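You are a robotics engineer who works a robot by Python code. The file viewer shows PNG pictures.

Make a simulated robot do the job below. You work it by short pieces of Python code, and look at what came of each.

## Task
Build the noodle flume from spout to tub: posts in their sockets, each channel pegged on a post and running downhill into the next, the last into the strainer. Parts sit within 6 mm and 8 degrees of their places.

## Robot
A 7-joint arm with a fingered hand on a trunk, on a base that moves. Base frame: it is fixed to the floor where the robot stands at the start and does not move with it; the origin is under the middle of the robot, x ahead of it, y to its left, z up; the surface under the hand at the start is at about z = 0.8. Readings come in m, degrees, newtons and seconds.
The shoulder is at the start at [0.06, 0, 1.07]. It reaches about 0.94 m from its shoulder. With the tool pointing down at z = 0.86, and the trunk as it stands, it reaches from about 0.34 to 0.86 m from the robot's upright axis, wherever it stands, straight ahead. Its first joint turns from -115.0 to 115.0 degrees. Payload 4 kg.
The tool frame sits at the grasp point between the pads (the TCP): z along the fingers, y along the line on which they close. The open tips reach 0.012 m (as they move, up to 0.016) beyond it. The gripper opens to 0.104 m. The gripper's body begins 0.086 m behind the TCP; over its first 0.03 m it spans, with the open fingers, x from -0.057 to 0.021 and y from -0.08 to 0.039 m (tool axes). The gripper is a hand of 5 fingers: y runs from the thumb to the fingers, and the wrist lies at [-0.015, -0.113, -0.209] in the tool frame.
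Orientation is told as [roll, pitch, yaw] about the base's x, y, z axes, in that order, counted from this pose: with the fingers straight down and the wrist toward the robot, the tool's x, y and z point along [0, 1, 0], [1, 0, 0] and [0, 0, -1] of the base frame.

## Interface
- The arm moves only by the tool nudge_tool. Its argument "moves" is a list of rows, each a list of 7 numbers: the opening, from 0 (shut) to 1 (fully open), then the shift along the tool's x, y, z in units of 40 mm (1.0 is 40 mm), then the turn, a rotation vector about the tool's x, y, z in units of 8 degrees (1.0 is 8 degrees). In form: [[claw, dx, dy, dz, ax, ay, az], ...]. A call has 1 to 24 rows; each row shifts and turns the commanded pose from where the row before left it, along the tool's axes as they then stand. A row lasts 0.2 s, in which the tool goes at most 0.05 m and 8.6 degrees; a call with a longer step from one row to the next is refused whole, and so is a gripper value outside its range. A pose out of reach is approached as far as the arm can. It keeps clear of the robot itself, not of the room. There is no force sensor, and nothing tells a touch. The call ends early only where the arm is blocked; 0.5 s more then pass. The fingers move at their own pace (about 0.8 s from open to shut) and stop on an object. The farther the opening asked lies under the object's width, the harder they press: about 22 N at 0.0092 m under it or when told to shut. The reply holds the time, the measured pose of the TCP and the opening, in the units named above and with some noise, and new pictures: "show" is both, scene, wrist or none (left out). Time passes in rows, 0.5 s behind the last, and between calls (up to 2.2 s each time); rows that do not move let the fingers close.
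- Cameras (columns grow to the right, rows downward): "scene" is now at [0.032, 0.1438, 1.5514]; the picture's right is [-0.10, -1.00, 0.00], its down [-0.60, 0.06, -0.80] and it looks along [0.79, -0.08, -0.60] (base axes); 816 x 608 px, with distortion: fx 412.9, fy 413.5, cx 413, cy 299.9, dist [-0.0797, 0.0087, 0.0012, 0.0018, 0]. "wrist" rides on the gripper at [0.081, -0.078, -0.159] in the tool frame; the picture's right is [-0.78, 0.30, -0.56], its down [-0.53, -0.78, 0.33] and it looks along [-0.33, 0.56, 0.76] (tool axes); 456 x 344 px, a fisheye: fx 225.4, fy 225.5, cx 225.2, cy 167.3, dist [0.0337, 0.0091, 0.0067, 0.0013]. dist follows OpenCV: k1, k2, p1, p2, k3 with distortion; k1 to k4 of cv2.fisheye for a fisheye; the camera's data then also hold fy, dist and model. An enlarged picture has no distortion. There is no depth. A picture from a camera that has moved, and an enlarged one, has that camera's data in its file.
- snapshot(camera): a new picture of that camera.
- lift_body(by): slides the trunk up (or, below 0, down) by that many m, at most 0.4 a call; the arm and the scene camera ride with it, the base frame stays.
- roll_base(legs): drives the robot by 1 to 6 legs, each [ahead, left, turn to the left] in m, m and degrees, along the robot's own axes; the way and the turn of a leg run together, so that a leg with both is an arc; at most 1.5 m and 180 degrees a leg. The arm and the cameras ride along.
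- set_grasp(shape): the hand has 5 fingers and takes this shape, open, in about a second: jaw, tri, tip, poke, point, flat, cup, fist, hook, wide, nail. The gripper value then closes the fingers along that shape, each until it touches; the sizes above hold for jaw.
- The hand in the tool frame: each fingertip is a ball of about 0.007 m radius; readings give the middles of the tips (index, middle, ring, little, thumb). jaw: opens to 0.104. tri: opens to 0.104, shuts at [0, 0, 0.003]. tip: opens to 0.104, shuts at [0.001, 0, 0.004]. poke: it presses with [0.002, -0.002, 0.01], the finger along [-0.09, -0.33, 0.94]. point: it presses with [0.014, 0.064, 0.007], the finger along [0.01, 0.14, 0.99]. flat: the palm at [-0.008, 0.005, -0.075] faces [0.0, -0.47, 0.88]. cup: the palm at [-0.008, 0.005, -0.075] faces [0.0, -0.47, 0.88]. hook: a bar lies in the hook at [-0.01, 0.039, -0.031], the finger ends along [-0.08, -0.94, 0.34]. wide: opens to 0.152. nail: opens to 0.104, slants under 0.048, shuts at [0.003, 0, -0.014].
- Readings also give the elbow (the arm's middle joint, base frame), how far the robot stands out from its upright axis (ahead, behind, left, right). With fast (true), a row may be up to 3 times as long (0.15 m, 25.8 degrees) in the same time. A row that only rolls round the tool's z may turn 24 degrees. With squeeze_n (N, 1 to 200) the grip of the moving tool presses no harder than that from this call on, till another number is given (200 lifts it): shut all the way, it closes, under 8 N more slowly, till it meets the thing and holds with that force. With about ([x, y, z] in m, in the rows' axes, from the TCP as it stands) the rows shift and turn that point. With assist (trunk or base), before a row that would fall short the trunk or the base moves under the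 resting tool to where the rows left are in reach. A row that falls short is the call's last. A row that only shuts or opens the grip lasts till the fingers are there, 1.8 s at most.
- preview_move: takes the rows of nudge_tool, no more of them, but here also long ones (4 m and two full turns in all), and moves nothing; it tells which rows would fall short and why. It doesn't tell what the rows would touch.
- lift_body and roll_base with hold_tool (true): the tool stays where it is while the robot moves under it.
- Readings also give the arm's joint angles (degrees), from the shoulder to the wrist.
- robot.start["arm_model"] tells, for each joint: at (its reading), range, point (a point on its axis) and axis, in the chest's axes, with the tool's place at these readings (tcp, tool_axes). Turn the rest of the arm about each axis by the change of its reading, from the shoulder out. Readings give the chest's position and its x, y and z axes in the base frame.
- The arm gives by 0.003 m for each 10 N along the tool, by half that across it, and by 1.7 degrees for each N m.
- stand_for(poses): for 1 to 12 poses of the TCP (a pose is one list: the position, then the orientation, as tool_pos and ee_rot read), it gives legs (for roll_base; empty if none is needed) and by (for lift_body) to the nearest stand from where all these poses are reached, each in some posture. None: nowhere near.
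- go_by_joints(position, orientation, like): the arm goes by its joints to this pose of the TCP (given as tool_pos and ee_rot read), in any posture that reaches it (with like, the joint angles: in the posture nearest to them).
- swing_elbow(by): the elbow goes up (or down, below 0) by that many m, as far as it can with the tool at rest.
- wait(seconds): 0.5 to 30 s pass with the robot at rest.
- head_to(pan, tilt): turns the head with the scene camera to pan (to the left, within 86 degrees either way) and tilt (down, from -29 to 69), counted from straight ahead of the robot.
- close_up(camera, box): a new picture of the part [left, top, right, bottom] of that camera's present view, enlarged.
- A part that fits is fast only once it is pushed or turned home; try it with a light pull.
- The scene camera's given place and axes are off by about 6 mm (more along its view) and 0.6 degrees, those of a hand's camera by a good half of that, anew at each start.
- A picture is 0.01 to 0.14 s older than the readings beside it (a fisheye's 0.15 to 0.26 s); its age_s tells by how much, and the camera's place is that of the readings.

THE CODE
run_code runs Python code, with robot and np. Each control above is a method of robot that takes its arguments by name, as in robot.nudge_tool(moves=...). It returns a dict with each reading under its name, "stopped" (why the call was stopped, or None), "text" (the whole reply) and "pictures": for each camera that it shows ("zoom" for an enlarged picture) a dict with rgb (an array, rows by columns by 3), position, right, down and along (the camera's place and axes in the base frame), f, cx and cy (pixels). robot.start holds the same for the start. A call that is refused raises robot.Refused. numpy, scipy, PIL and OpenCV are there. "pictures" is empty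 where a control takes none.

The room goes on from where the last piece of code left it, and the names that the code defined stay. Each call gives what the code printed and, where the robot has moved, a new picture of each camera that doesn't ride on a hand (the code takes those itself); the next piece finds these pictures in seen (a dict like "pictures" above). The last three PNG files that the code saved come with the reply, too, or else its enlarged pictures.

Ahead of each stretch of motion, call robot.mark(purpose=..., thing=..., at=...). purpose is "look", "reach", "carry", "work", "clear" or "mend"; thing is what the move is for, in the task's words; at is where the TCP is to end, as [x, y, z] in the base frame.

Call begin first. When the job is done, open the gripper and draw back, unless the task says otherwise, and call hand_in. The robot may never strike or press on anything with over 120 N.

Request:
begin()

```text
The code runs in /workdir/runs/start0.
time: 0.0
tool_pos: [0.3765, -0.298, 1.1901]
ee_rot: [0.0, 0.0, 0.0]
gripper_width: 0.1035
shape: jaw
fingertips: [[0.0058, 0.0579, 0.002], [-0.0112, 0.0582, 0.0036], [-0.0281, 0.059, 0.0006], [-0.0434, 0.0565, -0.0185], [-0.0006, -0.0591, 0.0017]]
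joint angles: [48.3, 3.8, -9.4, 89.4, 33.8, 68.6, -65.1]
elbow: [0.0761, -0.0182, 1.4214]
trunk travel left (down, up): [-0.65, 0.34]
robot x, y, heading: [0.0031, 0.0037, 0.1]
stands out: [0.452, 0.276, 0.276, 0.365]
chest position: [0.0006, -0.0014, 1.0694]
chest axes: [[1.0, 0.0, -0.0006], [0.0, 1.0, 0.0001], [0.0006, -0.0001, 1.0]]
head pan, tilt: [-5.5, 37.1]
at 0 s; pictures: scene
```

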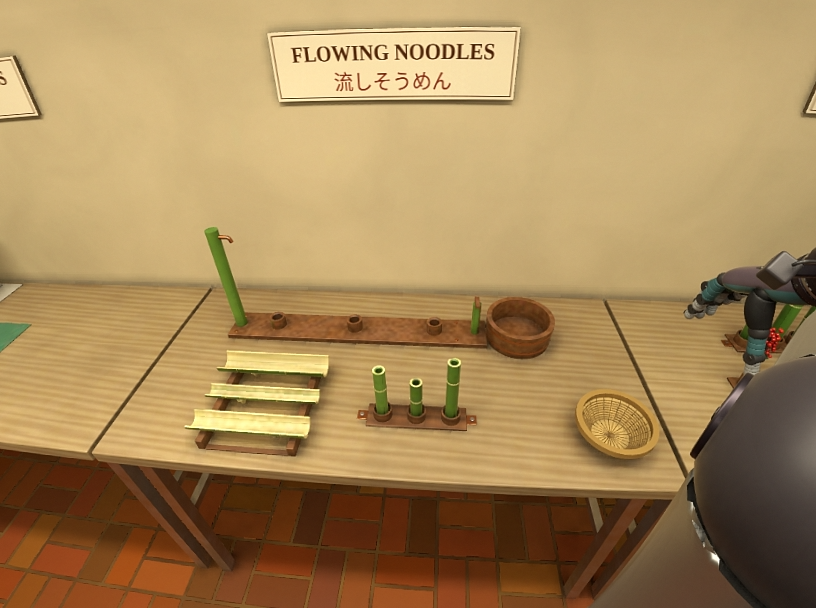

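```python
import numpy as np
from PIL import Image
print(robot.start.keys())
print(robot.start['arm_model'])
p=robot.start['pictures']['scene']
print({k:v for k,v in p.items() if k!='rgb'})
Z={}
for n,b in dict(ch=[170,330,350,465],posts=[345,335,495,447],base=[190,210,400,367]).items():
    r=robot.close_up(camera='scene',box=b)
    Z[n]=r['pictures']['zoom']
    print({k:v for k,v in Z[n].items() if k!='rgb'},Z[n]['rgb'].shape)
    Image.fromarray(Z[n]['rgb']).save(n+'.png')
```

```text
dict_keys(['stopped', 'text', 'time', 'tool_pos', 'ee_rot', 'gripper_width', 'shape', 'fingertips', 'joint angles', 'elbow', 'trunk travel left (down, up)', 'robot x, y, heading', 'stands out', 'chest position', 'chest axes', 'head pan, tilt', 'pictures', 'arm_model'])
{'at': [48.33, 3.84, -9.41, 89.36, 33.76, 68.62, -65.07], 'range': [[-112.0, 112.0], [-18.0, 155.0], [-147.0, 147.0], [2.0, 152.0], [-164.0, 164.0], [-115.0, 115.0], [-172.0, 172.0]], 'point': [[0.0595, 0.0001, -0.0999], [0.0594, 0.0001, 0.0001], [0.064, -0.0051, 0.1049], [0.0748, -0.0174, 0.3494], [0.1345, -0.1119, 0.3433], [0.2613, -0.3129, 0.3303], [0.3034, -0.3129, 0.2744]], 'axis': [[0.0006, -0.0001, -1.0], [0.7469, 0.6649, 0.0004], [0.0439, -0.0499, 0.9978], [0.8453, 0.5341, -0.0105], [0.5329, -0.8444, -0.0545], [0.7239, 0.4216, 0.546], [0.6022, 0.0, -0.7983]], 'slides': [False, False, False, False, False, False, False], 'tcp': [0.3749, -0.2979, 0.1211], 'tool_axes': [[0.0, 1.0, -0.0001], [1.0, 0.0, 0.0005], [0.0005, -0.0001, -1.0]]}
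{'position': array([0.032 , 0.1438, 1.5514]), 'right': array([-0.0965, -0.9953,  0.    ]), 'down': array([-0.6006,  0.0583, -0.7974]), 'along': array([ 0.7937, -0.0769, -0.6035]), 'f': 412.9, 'cx': 413.0, 'cy': 299.9, 'fy': 413.5, 'dist': array([-0.0797,  0.0087,  0.0012,  0.0018,  0.    ]), 'model': 'radial', 'age_s': 0.09}
{'position': array([0.032 , 0.1438, 1.5514]), 'right': array([-0.0965, -0.9953,  0.    ]), 'down': array([-0.6006,  0.0583, -0.7974]), 'along': array([ 0.7937, -0.0769, -0.6035]), 'f': 1763.2, 'cx': 1085.6, 'cy': -128.6, 'age_s': 0.09} (606, 816, 3)
{'position': array([0.032 , 0.1438, 1.5514]), 'right': array([-0.0965, -0.9953,  0.    ]), 'down': array([-0.6006,  0.0583, -0.7974]), 'along': array([ 0.7937, -0.0769, -0.6035]), 'f': 2203.0, 'cx': 370.9, 'cy': -187.4, 'age_s': 0.09} (606, 816, 3)
{'position': array([0.032 , 0.1438, 1.5514]), 'right': array([-0.0965, -0.9953,  0.    ]), 'down': array([-0.6006,  0.0583, -0.7974]), 'along': array([ 0.7937, -0.0769, -0.6035]), 'f': 1549.1, 'cx': 864.1, 'cy': 347.8, 'age_s': 0.09} (606, 816, 3)
at 0 s; pictures: ch.png, posts.png, base.png
```

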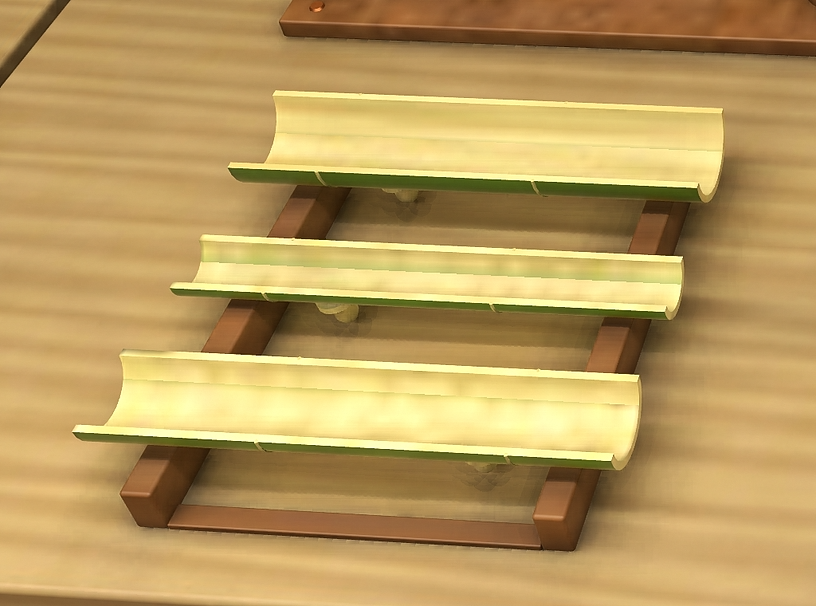

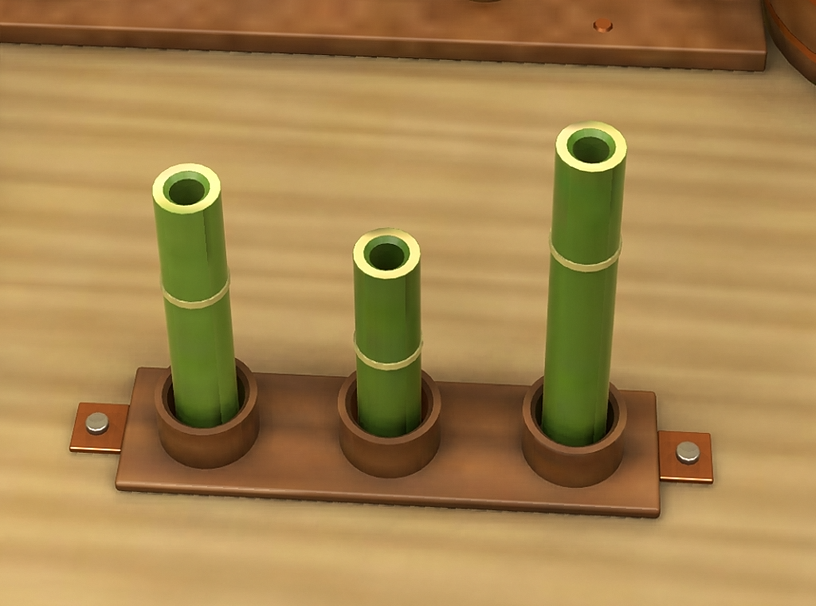

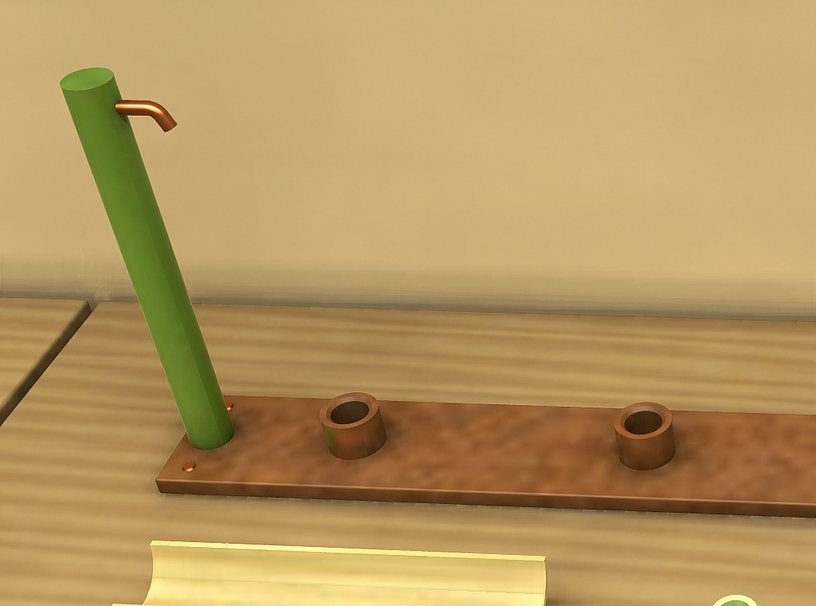

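```python
for n,b in dict(tub=[410,270,570,390],strainer=[555,375,680,468],ch2=[225,370,325,445]).items():
    r=robot.close_up(camera='scene',box=b)
    Z[n]=r['pictures']['zoom']
    print({k:v for k,v in Z[n].items() if k in('f','cx','cy')},Z[n]['rgb'].shape)
    Image.fromarray(Z[n]['rgb']).save(n+'.png')
```

```text
{'f': 2061.9, 'cx': 18.6, 'cy': 150.8} (606, 816, 3)
{'f': 2489.9, 'cx': -864.6, 'cy': -453.8} (606, 816, 3)
{'f': 3188.8, 'cx': 1497.7, 'cy': -543.6} (606, 816, 3)
at 0 s; pictures: tub.png, strainer.png, ch2.png
```

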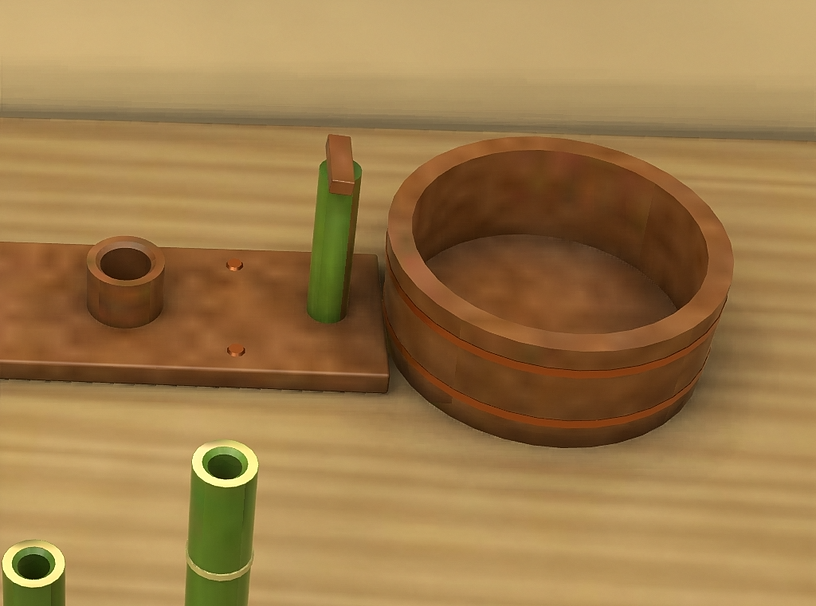

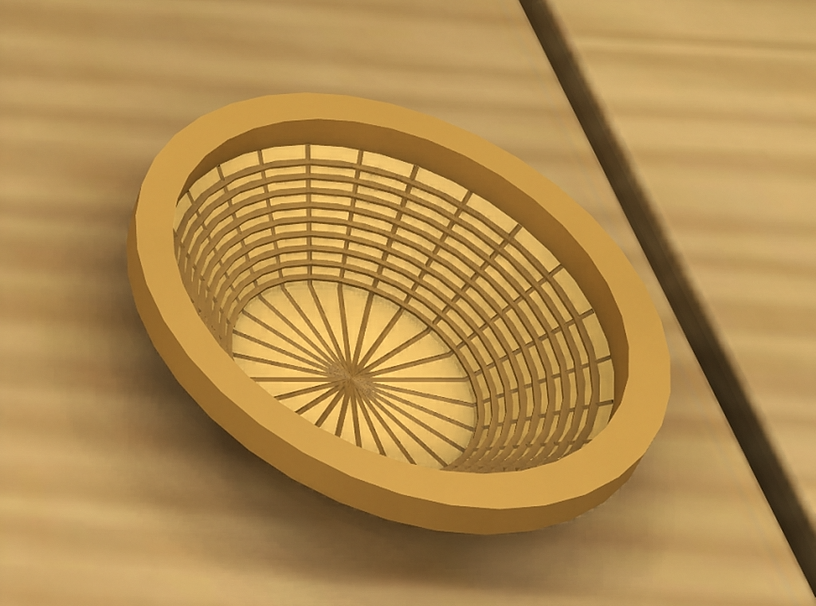

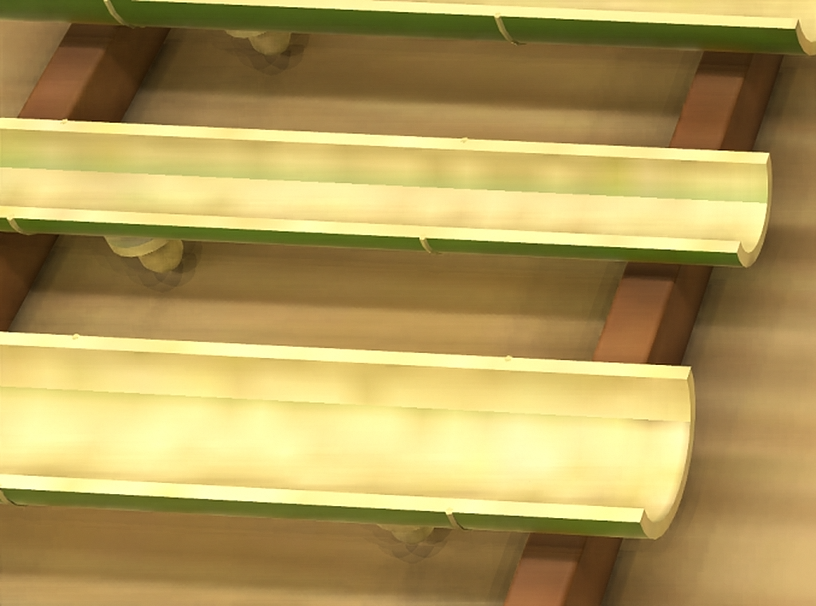

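```python
import cv2
from scipy.spatial.transform import Rotation as Rot
from scipy.optimize import least_squares
def ray(p,u,v):
    if 'dist' in p and p.get('model') is not None:
        K=np.array([[p['f'],0,p['cx']],[0,p.get('fy',p['f']),p['cy']],[0,0,1.]])
        pt=np.array([[[u,v]]],float)
        if p['model']=='radial': x,y=cv2.undistortPoints(pt,K,np.array(p['dist']))[0,0]
        else: x,y=cv2.fisheye.undistortPoints(pt,K,np.array(p['dist']).reshape(4,1))[0,0]
    else:
        x=(u-p['cx'])/p['f'];y=(v-p['cy'])/p['f']
    d=x*np.array(p['right'])+y*np.array(p['down'])+np.array(p['along'])
    return np.array(p['position']),d/np.linalg.norm(d)
def onz(p,u,v,z):
    o,d=ray(p,u,v);return o+d*(z-o[2])/d[2]
def onx(p,u,v,x):
    o,d=ray(p,u,v);return o+d*(x-o[0])/d[0]
def proj(p,P):
    P=np.atleast_2d(P)-np.array(p['position'])
    c=np.stack([P@p['right'],P@p['down'],P@p['along']],1)
    if 'dist' in p and p.get('model') is not None:
        K=np.array([[p['f'],0,p['cx']],[0,p.get('fy',p['f']),p['cy']],[0,0,1.]])
        if p['model']=='radial': return cv2.projectPoints(c,np.zeros(3),np.zeros(3),K,np.array(p['dist']))[0][:,0]
        return cv2.fisheye.projectPoints(c[None],np.zeros(3),np.zeros(3),K,np.array(p['dist']).reshape(4,1))[0][0]
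    return np.stack([c[:,0]/c[:,2]*p['f']+p['cx'],c[:,1]/c[:,2]*p['f']+p['cy']],1)
np.set_printoptions(precision=4,suppress=True,linewidth=150)
print('board front-bottom L',onz(Z['base'],158,492,.8),'R',onz(Z['tub'],388,392,.8))
print('holder', onz(Z['posts'],117,490,.8),onz(Z['posts'],659,518,.8))
print('rack',onz(Z['ch'],138,527,.8),onz(Z['ch'],574,551,.8))
for n,b in dict(p1=[225,378,285,423],p2=[255,415,315,460],p3=[240,352,300,397]).items():
    r=robot.close_up(camera='scene',box=b)
    Z[n]=r['pictures']['zoom']
    Image.fromarray(Z[n]['rgb']).save(n+'.png')
```

```text
board front-bottom L [0.8988 0.5675 0.8   ] R [ 0.7935 -0.1241  0.8   ]
holder [0.5811 0.1931 0.8   ] [ 0.5471 -0.021   0.8   ]
rack [0.5515 0.5443 0.8   ] [0.5189 0.3371 0.8   ]
at 0 s; pictures: p1.png, p2.png, p3.png
```

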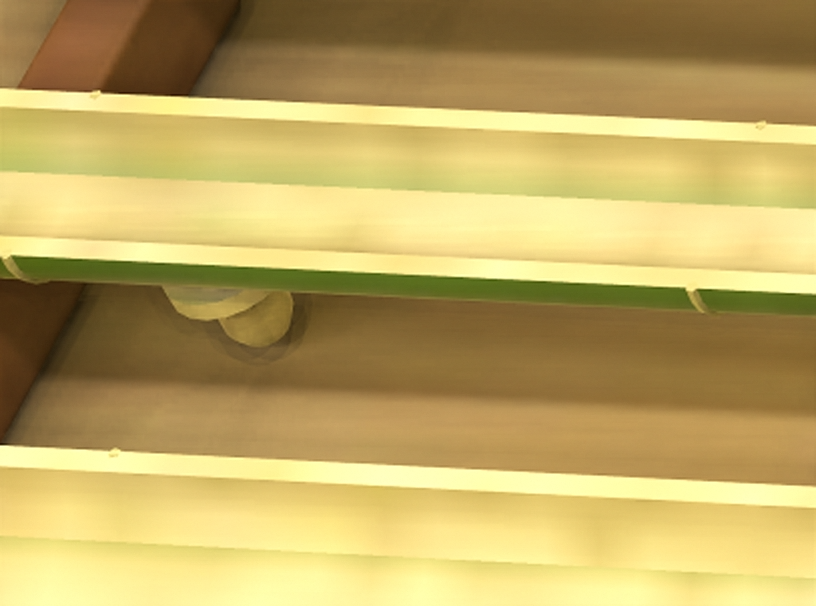

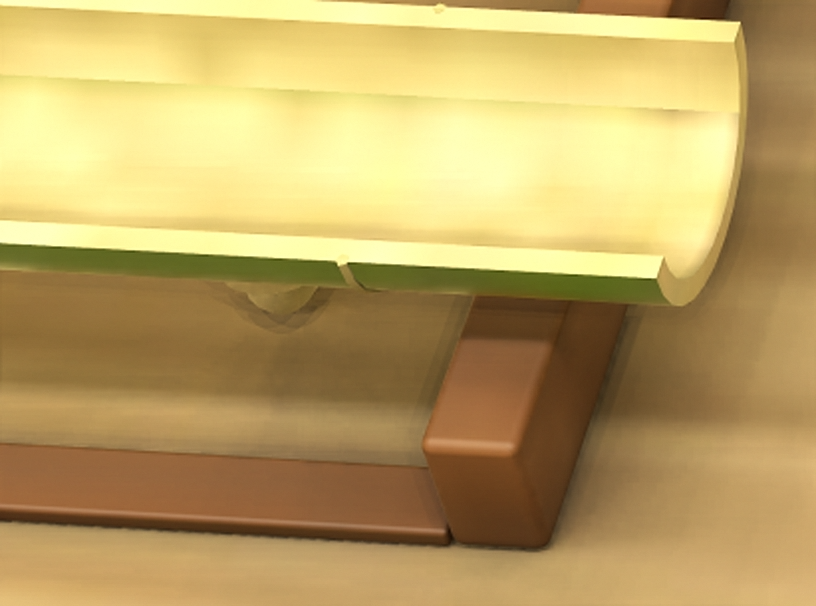

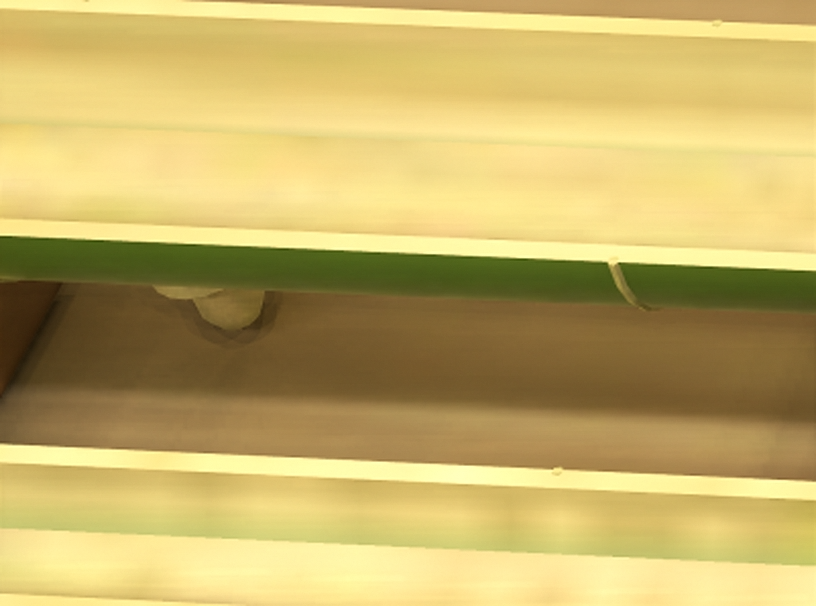

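```python
S0=robot.start['pictures']['scene']
def vert(p,uvb,zb,uvt):
    b=onz(p,*uvb,zb);o,d=ray(p,*uvt)
    t=((b[:2]-o[:2])@d[:2])/(d[:2]@d[:2]);return b,o+d*t
print('table edge',onz(S0,94,453,.8),onz(S0,685,490,.8),'back',onz(S0,211,289,.8),onz(S0,605,301,.8))
print('board thick',vert(Z['tub'],(388,392),.8,(388,375)))
print('holder thick',vert(Z['posts'],(659,518),.8,(660,508)))
print('rail',vert(Z['ch'],(574,551),.8,(566,517)))
zb=.814
for n,top,botfront,w in [('base',(349,409),(356,459),60),('base',(643,419),(647,470),60),('tub',(125,260),(125,327),78)]:
    f=onz(Z[n],*botfront,zb);o=np.array(Z[n]['position']);dist=(f-o)@Z[n]['along'];r=w/2/Z[n]['f']*dist
    h=(f-o)[:2];h/=np.linalg.norm(h);c=f[:2]+h*r
    o,d=ray(Z[n],*top);t=((c-o[:2])@d[:2])/(d[:2]@d[:2]);print('socket',c,r,o+d*t)
for top,botfront,w,wt in [((187,188),(211,468),101,68),((387,253),(390,478),101,68),((591,146),(572,487),102,72)]:
    n='posts'
    f=onz(Z[n],*botfront,.81);o=np.array(Z[n]['position']);dist=(f-o)@Z[n]['along'];r=w/2/Z[n]['f']*dist
    h=(f-o)[:2];h/=np.linalg.norm(h);c=f[:2]+h*r
    o,d=ray(Z[n],*top);t=((c-o[:2])@d[:2])/(d[:2]@d[:2]);T=o+d*t;print('post',c,r,T,wt/Z[n]['f']*((T-o)@Z[n]['along']))
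print('rest',vert(Z['tub'],(328,312),zb,(340,158)))
print('spout',vert(Z['base'],(211,438),zb,(87,80)))
for name,z,pts in [('far',.87,[(274,91),(723,109),(698,187),(229,168)]),('mid',.86,[(202,235),(683,257),(665,310),(170,288)]),('near',.865,[(122,350),(639,375),(612,461),(73,432)])]:
    P=np.array([onz(Z['ch'],*q,z) for q in pts]);print(name,P,np.linalg.norm(P-np.roll(P,-1,0),axis=1))
```

```text
table edge [0.5534 0.7727 0.8   ] [ 0.3646 -0.4163  0.8   ] back [1.1406 0.6856 0.8   ] [ 0.9587 -0.5345  0.8   ]
board thick (array([ 0.7935, -0.1241,  0.8   ]), array([ 0.7939, -0.1229,  0.8119]))
holder thick (array([ 0.5471, -0.021 ,  0.8   ]), array([ 0.5472, -0.0209,  0.8065]))
rail (array([0.5189, 0.3371, 0.8   ]), array([0.5193, 0.3362, 0.8269]))
socket [0.9256 0.4336] 0.021615263753049424 [0.9268 0.4298 0.843 ]
socket [0.8941 0.22  ] 0.021431396800022283 [0.8943 0.2188 0.8436]
socket [0.8621 0.005 ] 0.020768263799616445 [0.8623 0.0065 0.843 ]
post [0.6007 0.1554] 0.020217097394629454 [0.6007 0.1569 0.9502] 0.025101359942318255
post [0.5889 0.0819] 0.02013034665418247 [0.5891 0.0838 0.9198] 0.025556733003618527
post [0.5774 0.0078] 0.020251437808117653 [0.5783 0.0118 0.9806] 0.02576195743268784
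rest (array([ 0.843 , -0.1017,  0.814 ]), array([ 0.8439, -0.0986,  0.9175]))
spout (array([0.939 , 0.5365, 0.814 ]), array([0.938 , 0.5387, 1.1054]))
far [[0.7721 0.5205 0.87  ]
 [0.7342 0.2738 0.87  ]
 [0.678  0.2829 0.87  ]
 [0.7152 0.5285 0.87  ]] [0.2496 0.0569 0.2484 0.0575]
mid [[0.6786 0.5345 0.86  ]
 [0.6403 0.2888 0.86  ]
 [0.6074 0.2947 0.86  ]
 [0.6448 0.5399 0.86  ]] [0.2487 0.0334 0.2481 0.0342]
near [[0.6041 0.548  0.865 ]
 [0.5659 0.3022 0.865 ]
 [0.5201 0.3094 0.865 ]
 [0.5591 0.5549 0.865 ]] [0.2487 0.0464 0.2485 0.0455]
at 0 s; pictures: none, as the robot has not moved
```

```python
AM=robot.start['arm_model']
q0=np.array(AM['at']);QR=np.array(AM['range']);AP=np.array(AM['point']);AX=np.array(AM['axis']);AX/=np.linalg.norm(AX,axis=1)[:,None]
R0=np.array([[0,1,0],[1,0,0],[0,0,-1.]]).T
def rotm(ax,a):
    K=np.array([[0,-ax[2],ax[1]],[ax[2],0,-ax[0]],[-ax[1],ax[0],0]]);return np.eye(3)+np.sin(a)*K+(1-np.cos(a))*K@K
def fk(q,full=False):
    R=np.eye(3);t=np.zeros(3);pts=[];axs=[]
    for i in range(7):
        pts.append(R@AP[i]+t);axs.append(R@AX[i])
        Ri=rotm(AX[i],np.radians(q[i]-q0[i]));t=t+R@(AP[i]-Ri@AP[i]);R=R@Ri
    p=R@np.array(AM['tcp'])+t;Rt=R@np.array(AM['tool_axes']).T
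    return (p,Rt,np.array(pts),np.array(axs)) if full else (p,Rt)
def Rof(rpy): return Rot.from_euler('xyz',rpy,degrees=True).as_matrix()@R0
def rpyof(R): return Rot.from_matrix(R@R0.T).as_euler('xyz',degrees=True)
def ik(p,R,qi,w=1e-4):
    def f(q):
        a,b=fk(q);return np.r_[(a-p)*10,Rot.from_matrix(b@R.T).as_rotvec()*2,(q-qi)*w]
    s=least_squares(f,np.clip(qi,QR[:,0]+.1,QR[:,1]-.1),bounds=(QR[:,0],QR[:,1]),x_scale=50)
    return s.x,np.linalg.norm(s.fun[:6])
# targets in robot frame (ahead,left,z) for a stand 0.30 from the edge, u=-0.27
T=dict(post=(.445,-.1,.92,0),s1=(.725,.298,1.02,0),s1c=(.725,.25,1.04,0),s3=(.725,-.135,.9,0),strn=(.40,-.40,.85,0),tub=(.65,-.36,.9,0),
 near0=(.37,.235,.86,0),near180=(.37,.235,.86,180),s2_180=(.725,.04,.99,180),far=(.53,.235,.86,0))
rng=np.random.default_rng(0)
for ch in (1.07,1.2,1.35):
  print('chest',ch)
  for n,(a,l,z,yaw) in T.items():
    best=[]
    for k in range(6):
        qi=q0.copy() if k==0 else QR[:,0]+rng.random(7)*(QR[:,1]-QR[:,0])
        q,e=ik(np.array([a,l,z-ch]),Rof([0,0,yaw]),qi)
        best.append((e>2e-3,-np.min(np.minimum(q-QR[:,0],QR[:,1]-q)),e,q))
        if k==0 and e<2e-3 and yaw==0:break
    best.sort(key=lambda b:b[:2]);print(' ',n,round(best[0][2],3),np.round(best[0][3]))
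```

```text
chest 1.07
  post 0.0 [ 36.  15.  14. 129.  77.  10. -97.]
  s1 0.0 [-40.  55. -32.  48.  13.  48.  22.]
  s1c 0.0 [-37.  50. -31.  53.  13.  46.  17.]
  s3 0.0 [ 10.  52. -10.  70.  37.  27. -42.]
  strn 0.0 [  64.   44.    4.   95.   57.   36. -107.]
  tub 0.0 [ 36.  57.  -4.  59.  40.  40. -63.]
  near0 0.0 [-29.  27.  21. 130.  84. -35. -45.]
  near180 0.0 [   8.   64.   61.   91.  -26.   81. -122.]
  s2_180 0.697 [  -2.   71.   18.   15.  -13.  115. -172.]
  far 0.0 [-18.  38.  16. 106.  93. -27. -74.]
chest 1.2
  post 0.0 [ 55.  46.  35. 129.  10. -21. -46.]
  s1 0.0 [-44.  65. -38.  55.  24.  34.  19.]
  s1c 0.0 [-41.  60. -36.  61.  25.  32.  12.]
  s3 0.0 [ 14.  65.  -2.  68.  44.  15. -54.]
  strn 0.0 [  79.   65.   24.   90.   45.   19. -112.]
  tub 0.0 [ 39.  70.   2.  58.  44.  30. -73.]
  near0 0.0 [-33.  53.  16. 125.  54. -45. -16.]
  near180 0.0 [ 11.  91.  70.  87. 126. -82.  66.]
  s2_180 0.548 [  -4.   87.  -14.    3. -164. -115.    4.]
  far 0.0 [-26.  57.   7. 102.  61. -26. -38.]
chest 1.35
  post 0.0 [ 51.  75.  27. 116.  -3. -36. -47.]
  s1 0.0 [-44.  81. -40.  51.  35.  24.  18.]
  s1c 0.0 [-41.  76. -37.  59.  39.  21.   7.]
  s3 0.0 [ 20.  86.   9.  55.  43.   6. -63.]
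  strn 0.0 [  83.   90.   32.   75.   26.   12. -110.]
  tub 0.0 [ 41.  91.   6.  42.  45.  25. -80.]
  near0 0.0 [-29.  82.  17. 109.  40. -55. -11.]
  near180 0.0 [   5.  104.   58.   72.  -58.   73. -124.]
  s2_180 0.622 [  -3.  101.  147.    2.   35. -104.    4.]
  far 0.0 [-21.  81.  12.  88.  45. -34. -28.]
at 0 s; pictures: none, as the robot has not moved
```

```python
def zoom(cam,P,pic,w=136):
    u,v=proj(pic,P)[0];H,W=pic['rgb'].shape[:2];h=w*H/W
    l=min(max(u-w/2,0),W-w);t=min(max(v-h/2,0),H-h)
    return robot.close_up(camera=cam,box=[int(round(l)),int(round(t)),int(round(l+w)),int(round(t+h))])['pictures']['zoom']
def save(p,n): Image.fromarray(p['rgb'] if isinstance(p,dict) else p).save(n+'.png')
FE=dict(s1=[.9268,.4298,.843],s2=[.8943,.2188,.843],s3=[.8623,.0065,.843],posts=[.589,.083,.9],chL=[.66,.53,.86],chR=[.63,.3,.86],tub=[.82,-.22,.86],strn=[.47,-.3,.84],spout=[.938,.52,1.08])
A={k:zoom('scene',P,S0) for k,P in FE.items()}
w0=robot.snapshot(camera='wrist')['pictures']['wrist']
print({k:v for k,v in w0.items() if k!='rgb'})
save(A['posts'],'a');save(A['tub'],'b');save(w0,'w')
```

```text
{'position': array([ 0.2985, -0.2165,  1.3493]), 'right': array([ 0.2964, -0.7769,  0.5555]), 'down': array([-0.7769, -0.5344, -0.3329]), 'along': array([ 0.5555, -0.3329, -0.762 ]), 'f': 225.4, 'cx': 225.2, 'cy': 167.3, 'fy': 225.5, 'dist': array([0.0337, 0.0091, 0.0067, 0.0013]), 'model': 'fisheye', 'age_s': 0.244}
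at 0 s; pictures: a.png, b.png, w.png
```

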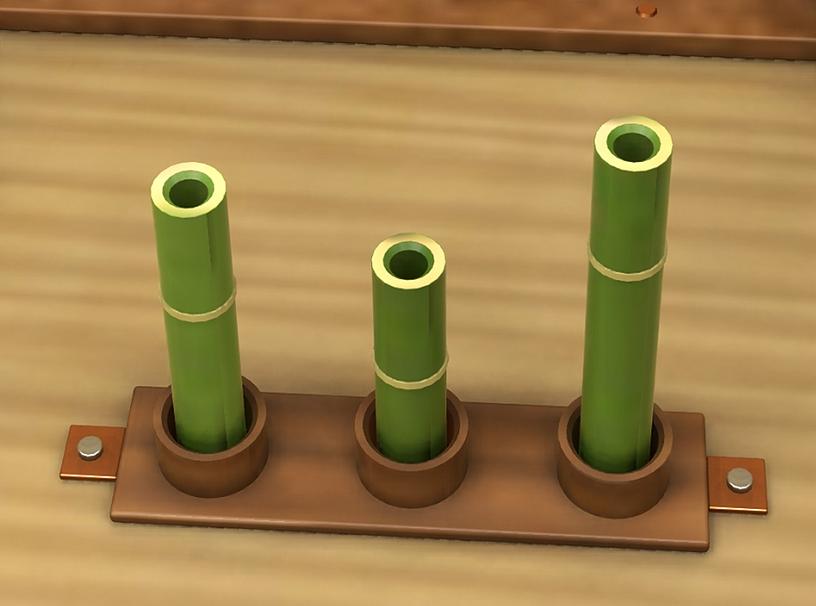

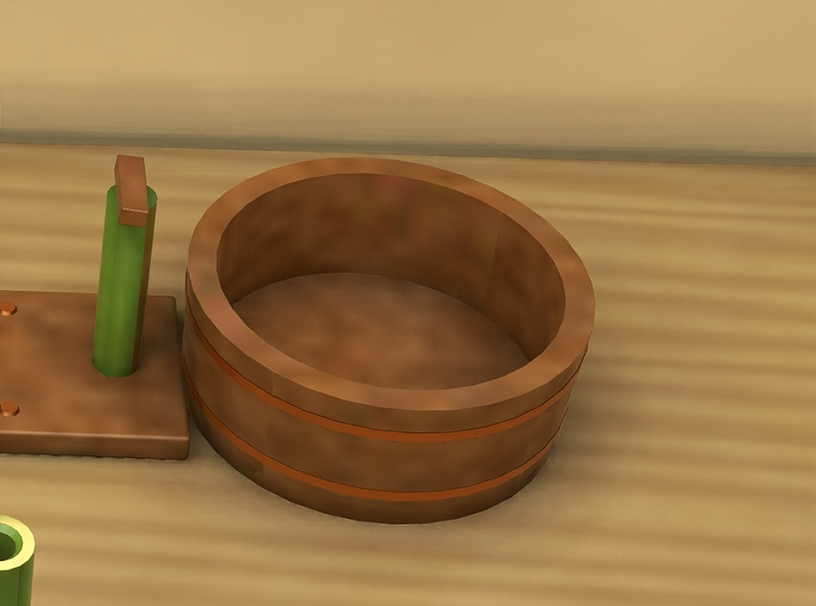

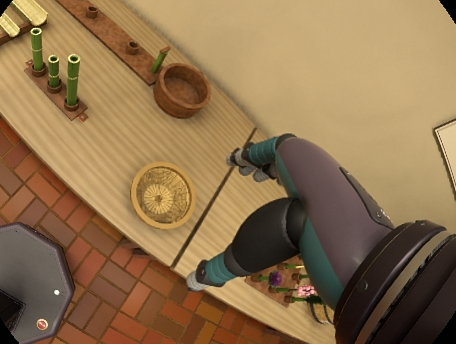

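```python
W0={}
for k,P,w in [('posts',[.589,.083,.9],130),('tub',[.84,-.12,.85],130),('strn',[.47,-.3,.84],110)]:
    W0[k]=zoom('wrist',P,w0,w);save(W0[k],'w'+k);print({a:b for a,b in W0[k].items() if a!='rgb'},W0[k]['rgb'].shape)
```

```text
{'position': array([ 0.2985, -0.2165,  1.3493]), 'right': array([ 0.2964, -0.7769,  0.5555]), 'down': array([-0.7769, -0.5344, -0.3329]), 'along': array([ 0.5555, -0.3329, -0.762 ]), 'f': 361.4, 'cx': 619.8, 'cy': 479.7, 'age_s': 0.244} (456, 456, 3)
{'position': array([ 0.2985, -0.2165,  1.3493]), 'right': array([ 0.2964, -0.7769,  0.5555]), 'down': array([-0.7769, -0.5344, -0.3329]), 'along': array([ 0.5555, -0.3329, -0.762 ]), 'f': 618.0, 'cx': 443.9, 'cy': 555.3, 'age_s': 0.244} (456, 456, 3)
{'position': array([ 0.2985, -0.2165,  1.3493]), 'right': array([ 0.2964, -0.7769,  0.5555]), 'down': array([-0.7769, -0.5344, -0.3329]), 'along': array([ 0.5555, -0.3329, -0.762 ]), 'f': 800.2, 'cx': 513.3, 'cy': 88.2, 'age_s': 0.244} (456, 456, 3)
at 0 s; pictures: wposts.png, wtub.png, wstrn.png
```

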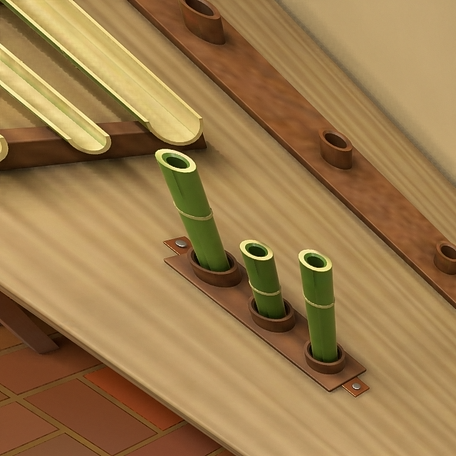

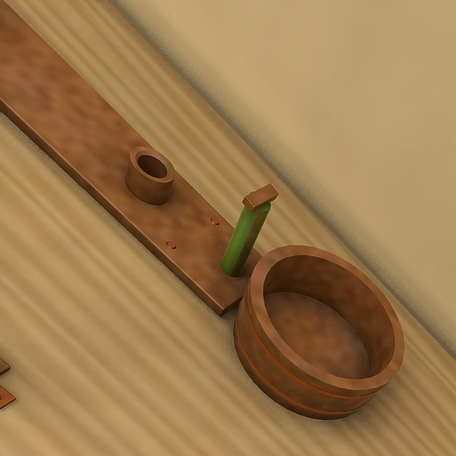

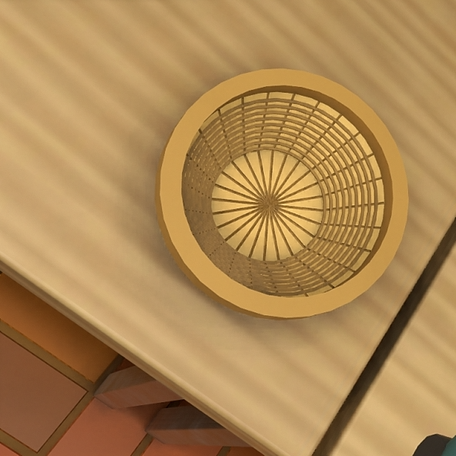

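```python
for k,P,w in [('p',[.589,.083,.94],70),('s3',[.8623,.0065,.843],50),('s2',[.8943,.2188,.843],40),('chR',[.68,.29,.86],60)]:
    W0[k]=zoom('wrist',P,w0,w)
LOG=[]
def rd(r):
    global cur
    cur=r;LOG.append({k:v for k,v in r.items() if k not in('pictures','text')})
    print('t',r['time'],'pos',r['tool_pos'],'rot',r['ee_rot'],'w',r['gripper_width'],'q',r['joint angles'],'stop',r['stopped'])
    return r
robot.mark(purpose='reach',thing='posts',at=[0.49,-0.10,1.19])
# arc leg: way given along the robot's own (turning) axes
th=np.radians(-8.7);d=np.array([.164,.248]);h=th/2
loc=np.array([[np.cos(h),np.sin(h)],[-np.sin(h),np.cos(h)]])@d
print(loc)
r=rd(robot.roll_base(legs=[[float(loc[0]),float(loc[1]),-8.7]]))
print(r['text'])
```

```text
[0.1447 0.2597]
t 2.4 pos [0.4873, -0.1029, 1.1904] rot [0.0, 0.1, -8.8] w 0.1035 q [48.3, 3.8, -9.4, 89.3, 33.7, 68.7, -65.0] stop None
time: 2.4
tool_pos: [0.4873, -0.1029, 1.1904]
ee_rot: [0.0, 0.1, -8.8]
gripper_width: 0.1035
shape: jaw
fingertips: [[0.0058, 0.0579, 0.002], [-0.0112, 0.0582, 0.0036], [-0.0281, 0.059, 0.0006], [-0.0434, 0.0565, -0.0185], [-0.0006, -0.0591, 0.0017]]
joint angles: [48.3, 3.8, -9.4, 89.3, 33.7, 68.7, -65.0]
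elbow: [0.2316, 0.2211, 1.4152]
trunk travel left (down, up): [-0.65, 0.34]
robot x, y, heading: [0.1622, 0.2465, -8.9]
stands out: [0.452, 0.276, 0.276, 0.364]
chest position: [0.1613, 0.2487, 1.0697]
chest axes: [[0.9883, -0.1528, -0.0006], [0.1528, 0.9883, 0.0], [0.0006, -0.0001, 1.0]]
head pan, tilt: [-5.5, 37.1]
at 2 s; pictures: scene, 025_zoom.png, 026_zoom.png, 027_zoom.png
```

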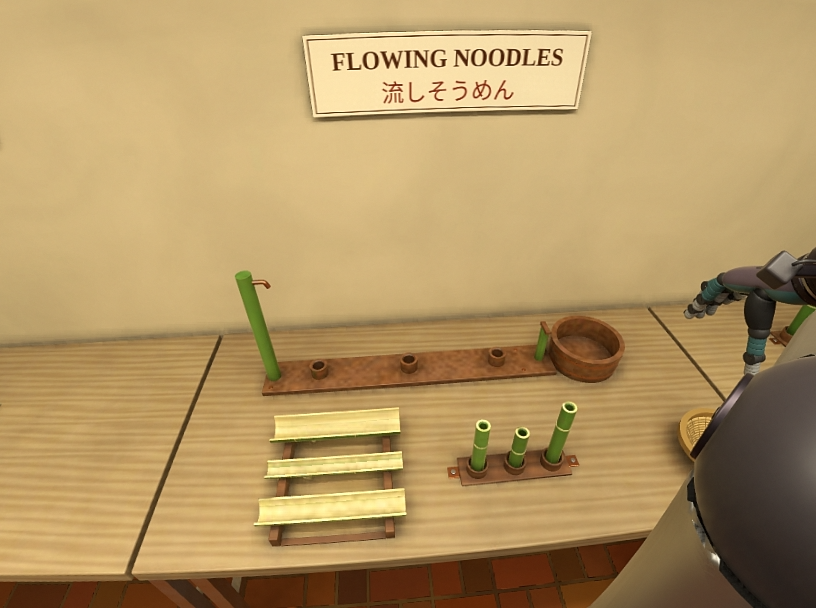

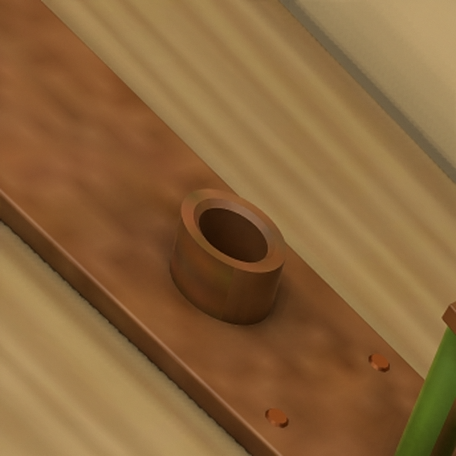

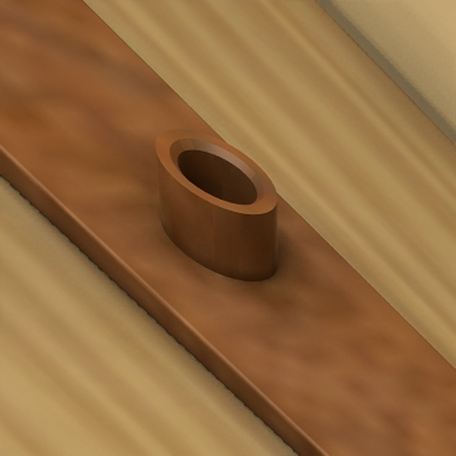

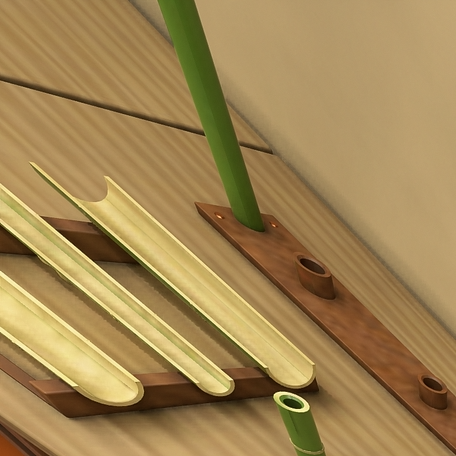

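```python
S1=robot.snapshot(camera='scene')['pictures']['scene']
w1=robot.snapshot(camera='wrist')['pictures']['wrist']
print({k:v for k,v in S1.items() if k!='rgb'});print({k:v for k,v in w1.items() if k!='rgb'})
B={k:zoom('scene',P,S1) for k,P in FE.items()}
B['ch']=zoom('scene',[.63,.42,.85],S1,200)
B['posts']=zoom('scene',[.589,.083,.89],S1,150)
save(B['ch'],'a');save(B['posts'],'b');save(w1,'w')
```

```text
{'position': array([0.214 , 0.3854, 1.5514]), 'right': array([-0.2474, -0.9689,  0.0001]), 'down': array([-0.5848,  0.1493, -0.7974]), 'along': array([ 0.7726, -0.1973, -0.6035]), 'f': 412.9, 'cx': 413.0, 'cy': 299.9, 'fy': 413.5, 'dist': array([-0.0797,  0.0087,  0.0012,  0.0018,  0.    ]), 'model': 'radial', 'age_s': 0.097}
{'position': array([ 0.4211, -0.0129,  1.3498]), 'right': array([ 0.1748, -0.813 ,  0.5553]), 'down': array([-0.8493, -0.4099, -0.3328]), 'along': array([ 0.4982, -0.4134, -0.7621]), 'f': 225.4, 'cx': 225.2, 'cy': 167.3, 'fy': 225.5, 'dist': array([0.0337, 0.0091, 0.0067, 0.0013]), 'model': 'fisheye', 'age_s': 0.251}
at 2 s; pictures: a.png, b.png, w.png
```

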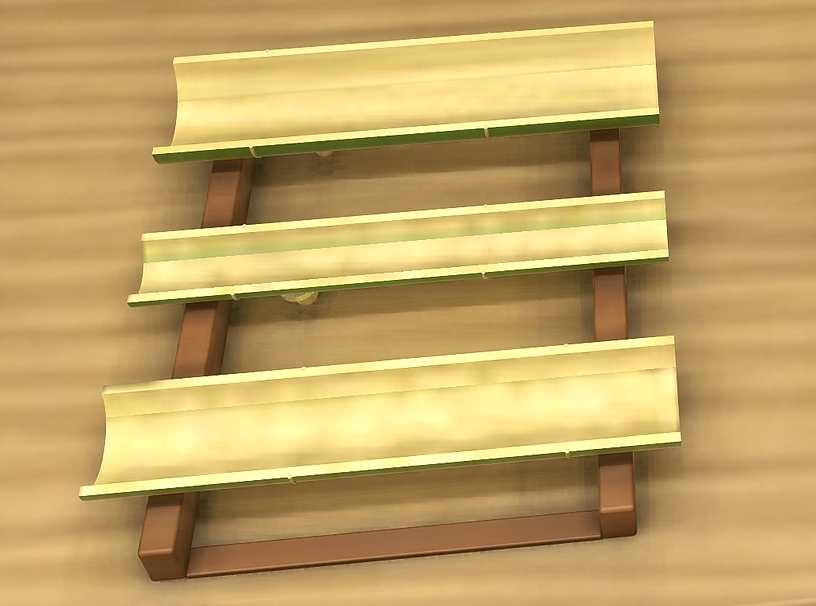

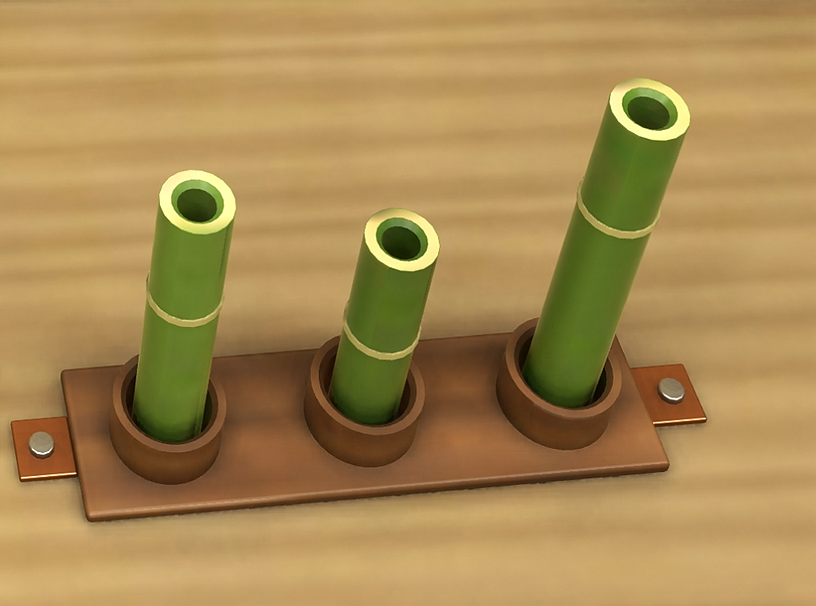

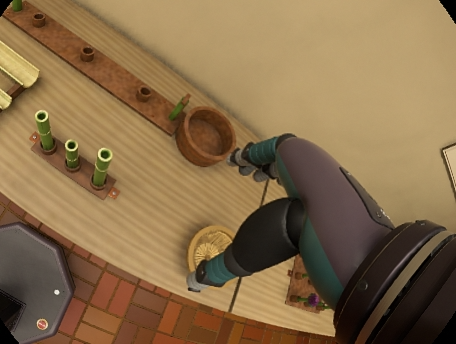

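```python
from scipy.ndimage import map_coordinates,gaussian_filter
W1={}
PT=dict(pM=[.6007,.1569,.9502],pS=[.5891,.0838,.9198],pL=[.5783,.0118,.9806])
SK=dict(s1=[.9268,.4298,.843],s2=[.8943,.2188,.843],s3=[.8623,.0065,.843])
for k,P in {**PT,**SK}.items(): W1[k]=zoom('wrist',P,w1,60 if k!='s1' else 40)
W1['tub']=zoom('wrist',[.82,-.22,.86],w1,100)
W1['chR']=zoom('wrist',[.68,.29,.86],w1,60)
def crop(p,P,half=70,sc=2):
    u,v=proj(p,P)[0];M=np.array([[sc,0,-(u-half)*sc],[0,sc,-(v-half)*sc]],float)
    im=cv2.warpAffine(p['rgb'],M,(2*half*sc,2*half*sc),flags=cv2.INTER_CUBIC)
    cv2.drawMarker(im,(half*sc,half*sc),(255,0,0),cv2.MARKER_CROSS,10,1);return im
rows=[]
V={}
for k,P in {**PT,**SK}.items():
    a=A['posts'] if k in PT else A[k];b=B['posts'] if k in PT else B[k]
    c=W0['p'] if k in PT else (W0[k] if k in W0 else W0['chR'])
    V[k]=[a,b,c,W1[k]]
    rows.append(np.vstack([crop(p,P,50,2) for p in V[k]]))
save(np.hstack(rows),'a')
```

```text
at 2 s; pictures: a.png
```

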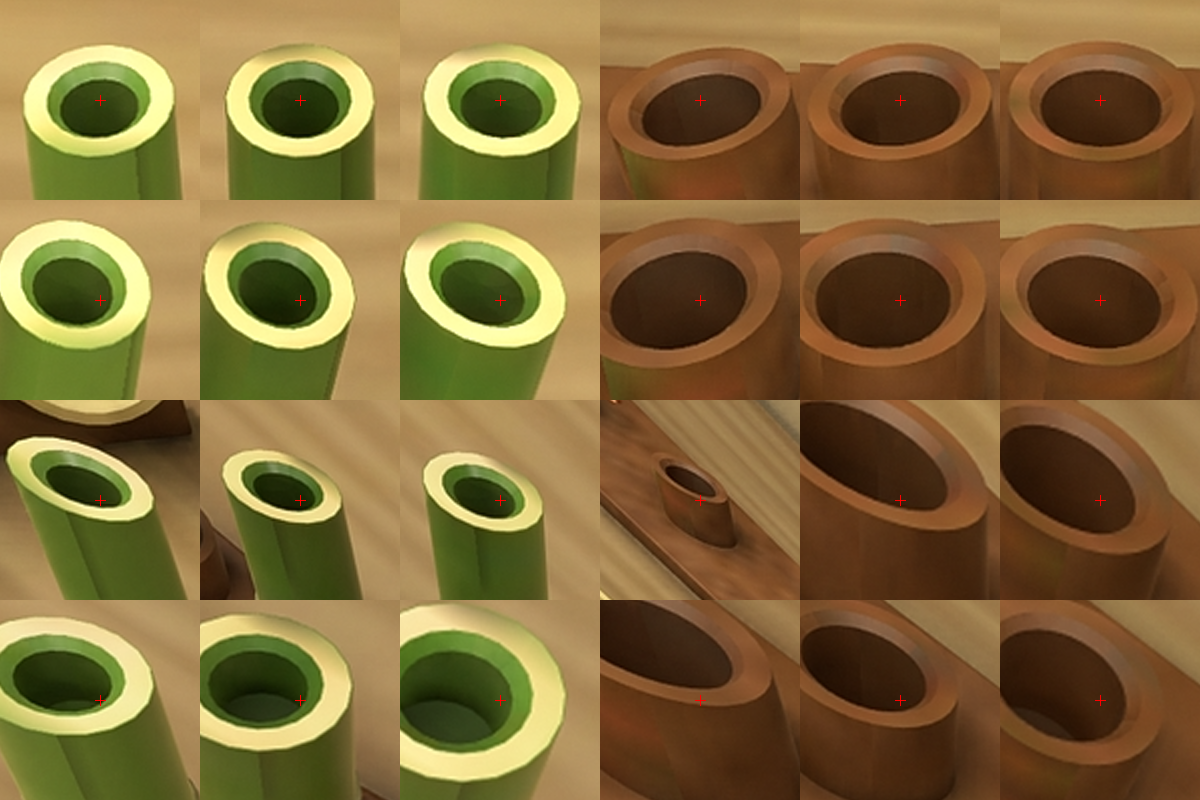

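```python
from scipy.optimize import minimize
def circ(c,r,n=72,R=None):
    a=np.arange(n)*2*np.pi/n;d=np.stack([np.cos(a),np.sin(a),0*a],1)
    if R is not None:d=d@R.T
    return np.array(c)+r*d
def samp(img,uv): return np.stack([map_coordinates(img[...,i],[uv[:,1],uv[:,0]],order=1,mode='nearest') for i in range(3)],1)
def prep(p,s=0.8):
    if '_s' not in p: p['_s']=gaussian_filter(np.sqrt(p['rgb'].astype(float))*16,(s,s,0))
    return p['_s']
def cscore(p,c,r,e=0.0004,R=None):
    im=prep(p);g=np.linalg.norm(samp(im,proj(p,circ(c,r+e,R=R)))-samp(im,proj(p,circ(c,r-e,R=R))),axis=1);return np.mean(np.sqrt(g+1))
def findc(p,c,rings,span=0.016,step=0.001,R=None,freer=True):
    c=np.array(c,float);g=np.arange(-span,span+1e-9,step);best=(-1,)
    im=prep(p);offs=np.array([[a,b,0] for a in g for b in g]);sc=0
    for r,dz in rings:
        o=[samp(im,proj(p,(circ(c+[0,0,dz],r+s*step*.7,36,R)[None]+offs[:,None]).reshape(-1,3))) for s in(1,-1)]
        sc=sc+np.sqrt(np.linalg.norm(o[0]-o[1],axis=1)+1).reshape(len(offs),-1).mean(1)
    c=c+offs[np.argmax(sc)]
    f=lambda x:-sum(cscore(p,c+[x[0]*1e-3,x[1]*1e-3,dz],r*(1+x[2]*.05*freer),R=R) for r,dz in rings)
    s=minimize(f,[0,0,0],method='Nelder-Mead',options=dict(initial_simplex=np.vstack([np.zeros(3),np.eye(3)*.5]),xatol=.01,fatol=1e-3))
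    return c+[s.x[0]*1e-3,s.x[1]*1e-3,0],1+s.x[2]*.05*freer
def ringcrop(p,c,rings,k=1,size=200):
    uv=proj(p,circ(c,rings[0][0]*k));half=np.ptp(uv,axis=0).max()*.65;u,v=proj(p,c)[0];sc=size/2/half
    M=np.array([[sc,0,-(u-half)*sc],[0,sc,-(v-half)*sc]],float);im=cv2.warpAffine(p['rgb'],M,(size,size),flags=cv2.INTER_CUBIC)
    for r,dz in rings:
        for q in proj(p,circ(c+np.array([0,0,dz]),r*k,24)):
            cv2.circle(im,tuple(np.round((M@[q[0],q[1],1])*16).astype(int)),16,(255,0,255),-1,cv2.LINE_AA,4)
    return im
RP=[(.0128,0),(.0087,0)];RS=[(.021,0),(.0137,-.003)]
OBS=[];rows=[]
for k,P in {**PT,**SK}.items():
    col=[]
    for i,p in enumerate(V[k]):
        rings=RP if k in PT else RS
        c,s=findc(p,P,rings);col.append(ringcrop(p,c,rings,s));print(k,i,c,round(s,3))
        OBS.append(dict(name=k,cam='scene' if i<2 else 'wrist',p=p,uv=proj(p,c)[0],view=i))
    rows.append(np.vstack(col))
save(np.hstack(rows),'a')
```

```text
pM 0 [0.6009 0.1572 0.9502] 0.985
pM 1 [0.605  0.1599 0.9502] 0.991
pM 2 [0.603  0.1631 0.9502] 1.002
pM 3 [0.6023 0.164  0.9502] 0.996
pS 0 [0.5893 0.0838 0.9198] 0.987
pS 1 [0.5929 0.0859 0.9198] 0.994
pS 2 [0.5898 0.0891 0.9198] 0.995
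pS 3 [0.5894 0.0903 0.9198] 0.998
pL 0 [0.5786 0.0115 0.9806] 0.992
pL 1 [0.582  0.0125 0.9806] 0.998
pL 2 [0.5775 0.0155 0.9806] 0.996
pL 3 [0.5771 0.0168 0.9806] 0.996
s1 0 [0.9266 0.4301 0.843 ] 0.978
s1 1 [0.9308 0.4342 0.843 ] 0.985
s1 2 [0.9435 0.4445 0.843 ] 0.964
s1 3 [0.9379 0.447  0.843 ] 1.01
s2 0 [0.8947 0.2191 0.843 ] 0.985
s2 1 [0.8981 0.2215 0.843 ] 0.993
s2 2 [0.9022 0.2312 0.843 ] 1.004
s2 3 [0.9003 0.2305 0.843 ] 1.008
s3 0 [0.8628 0.0063 0.843 ] 0.99
s3 1 [0.8649 0.0065 0.843 ] 0.999
s3 2 [0.8641 0.0147 0.843 ] 1.003
s3 3 [0.8627 0.0148 0.843 ] 1.003
at 2 s; pictures: a.png
```

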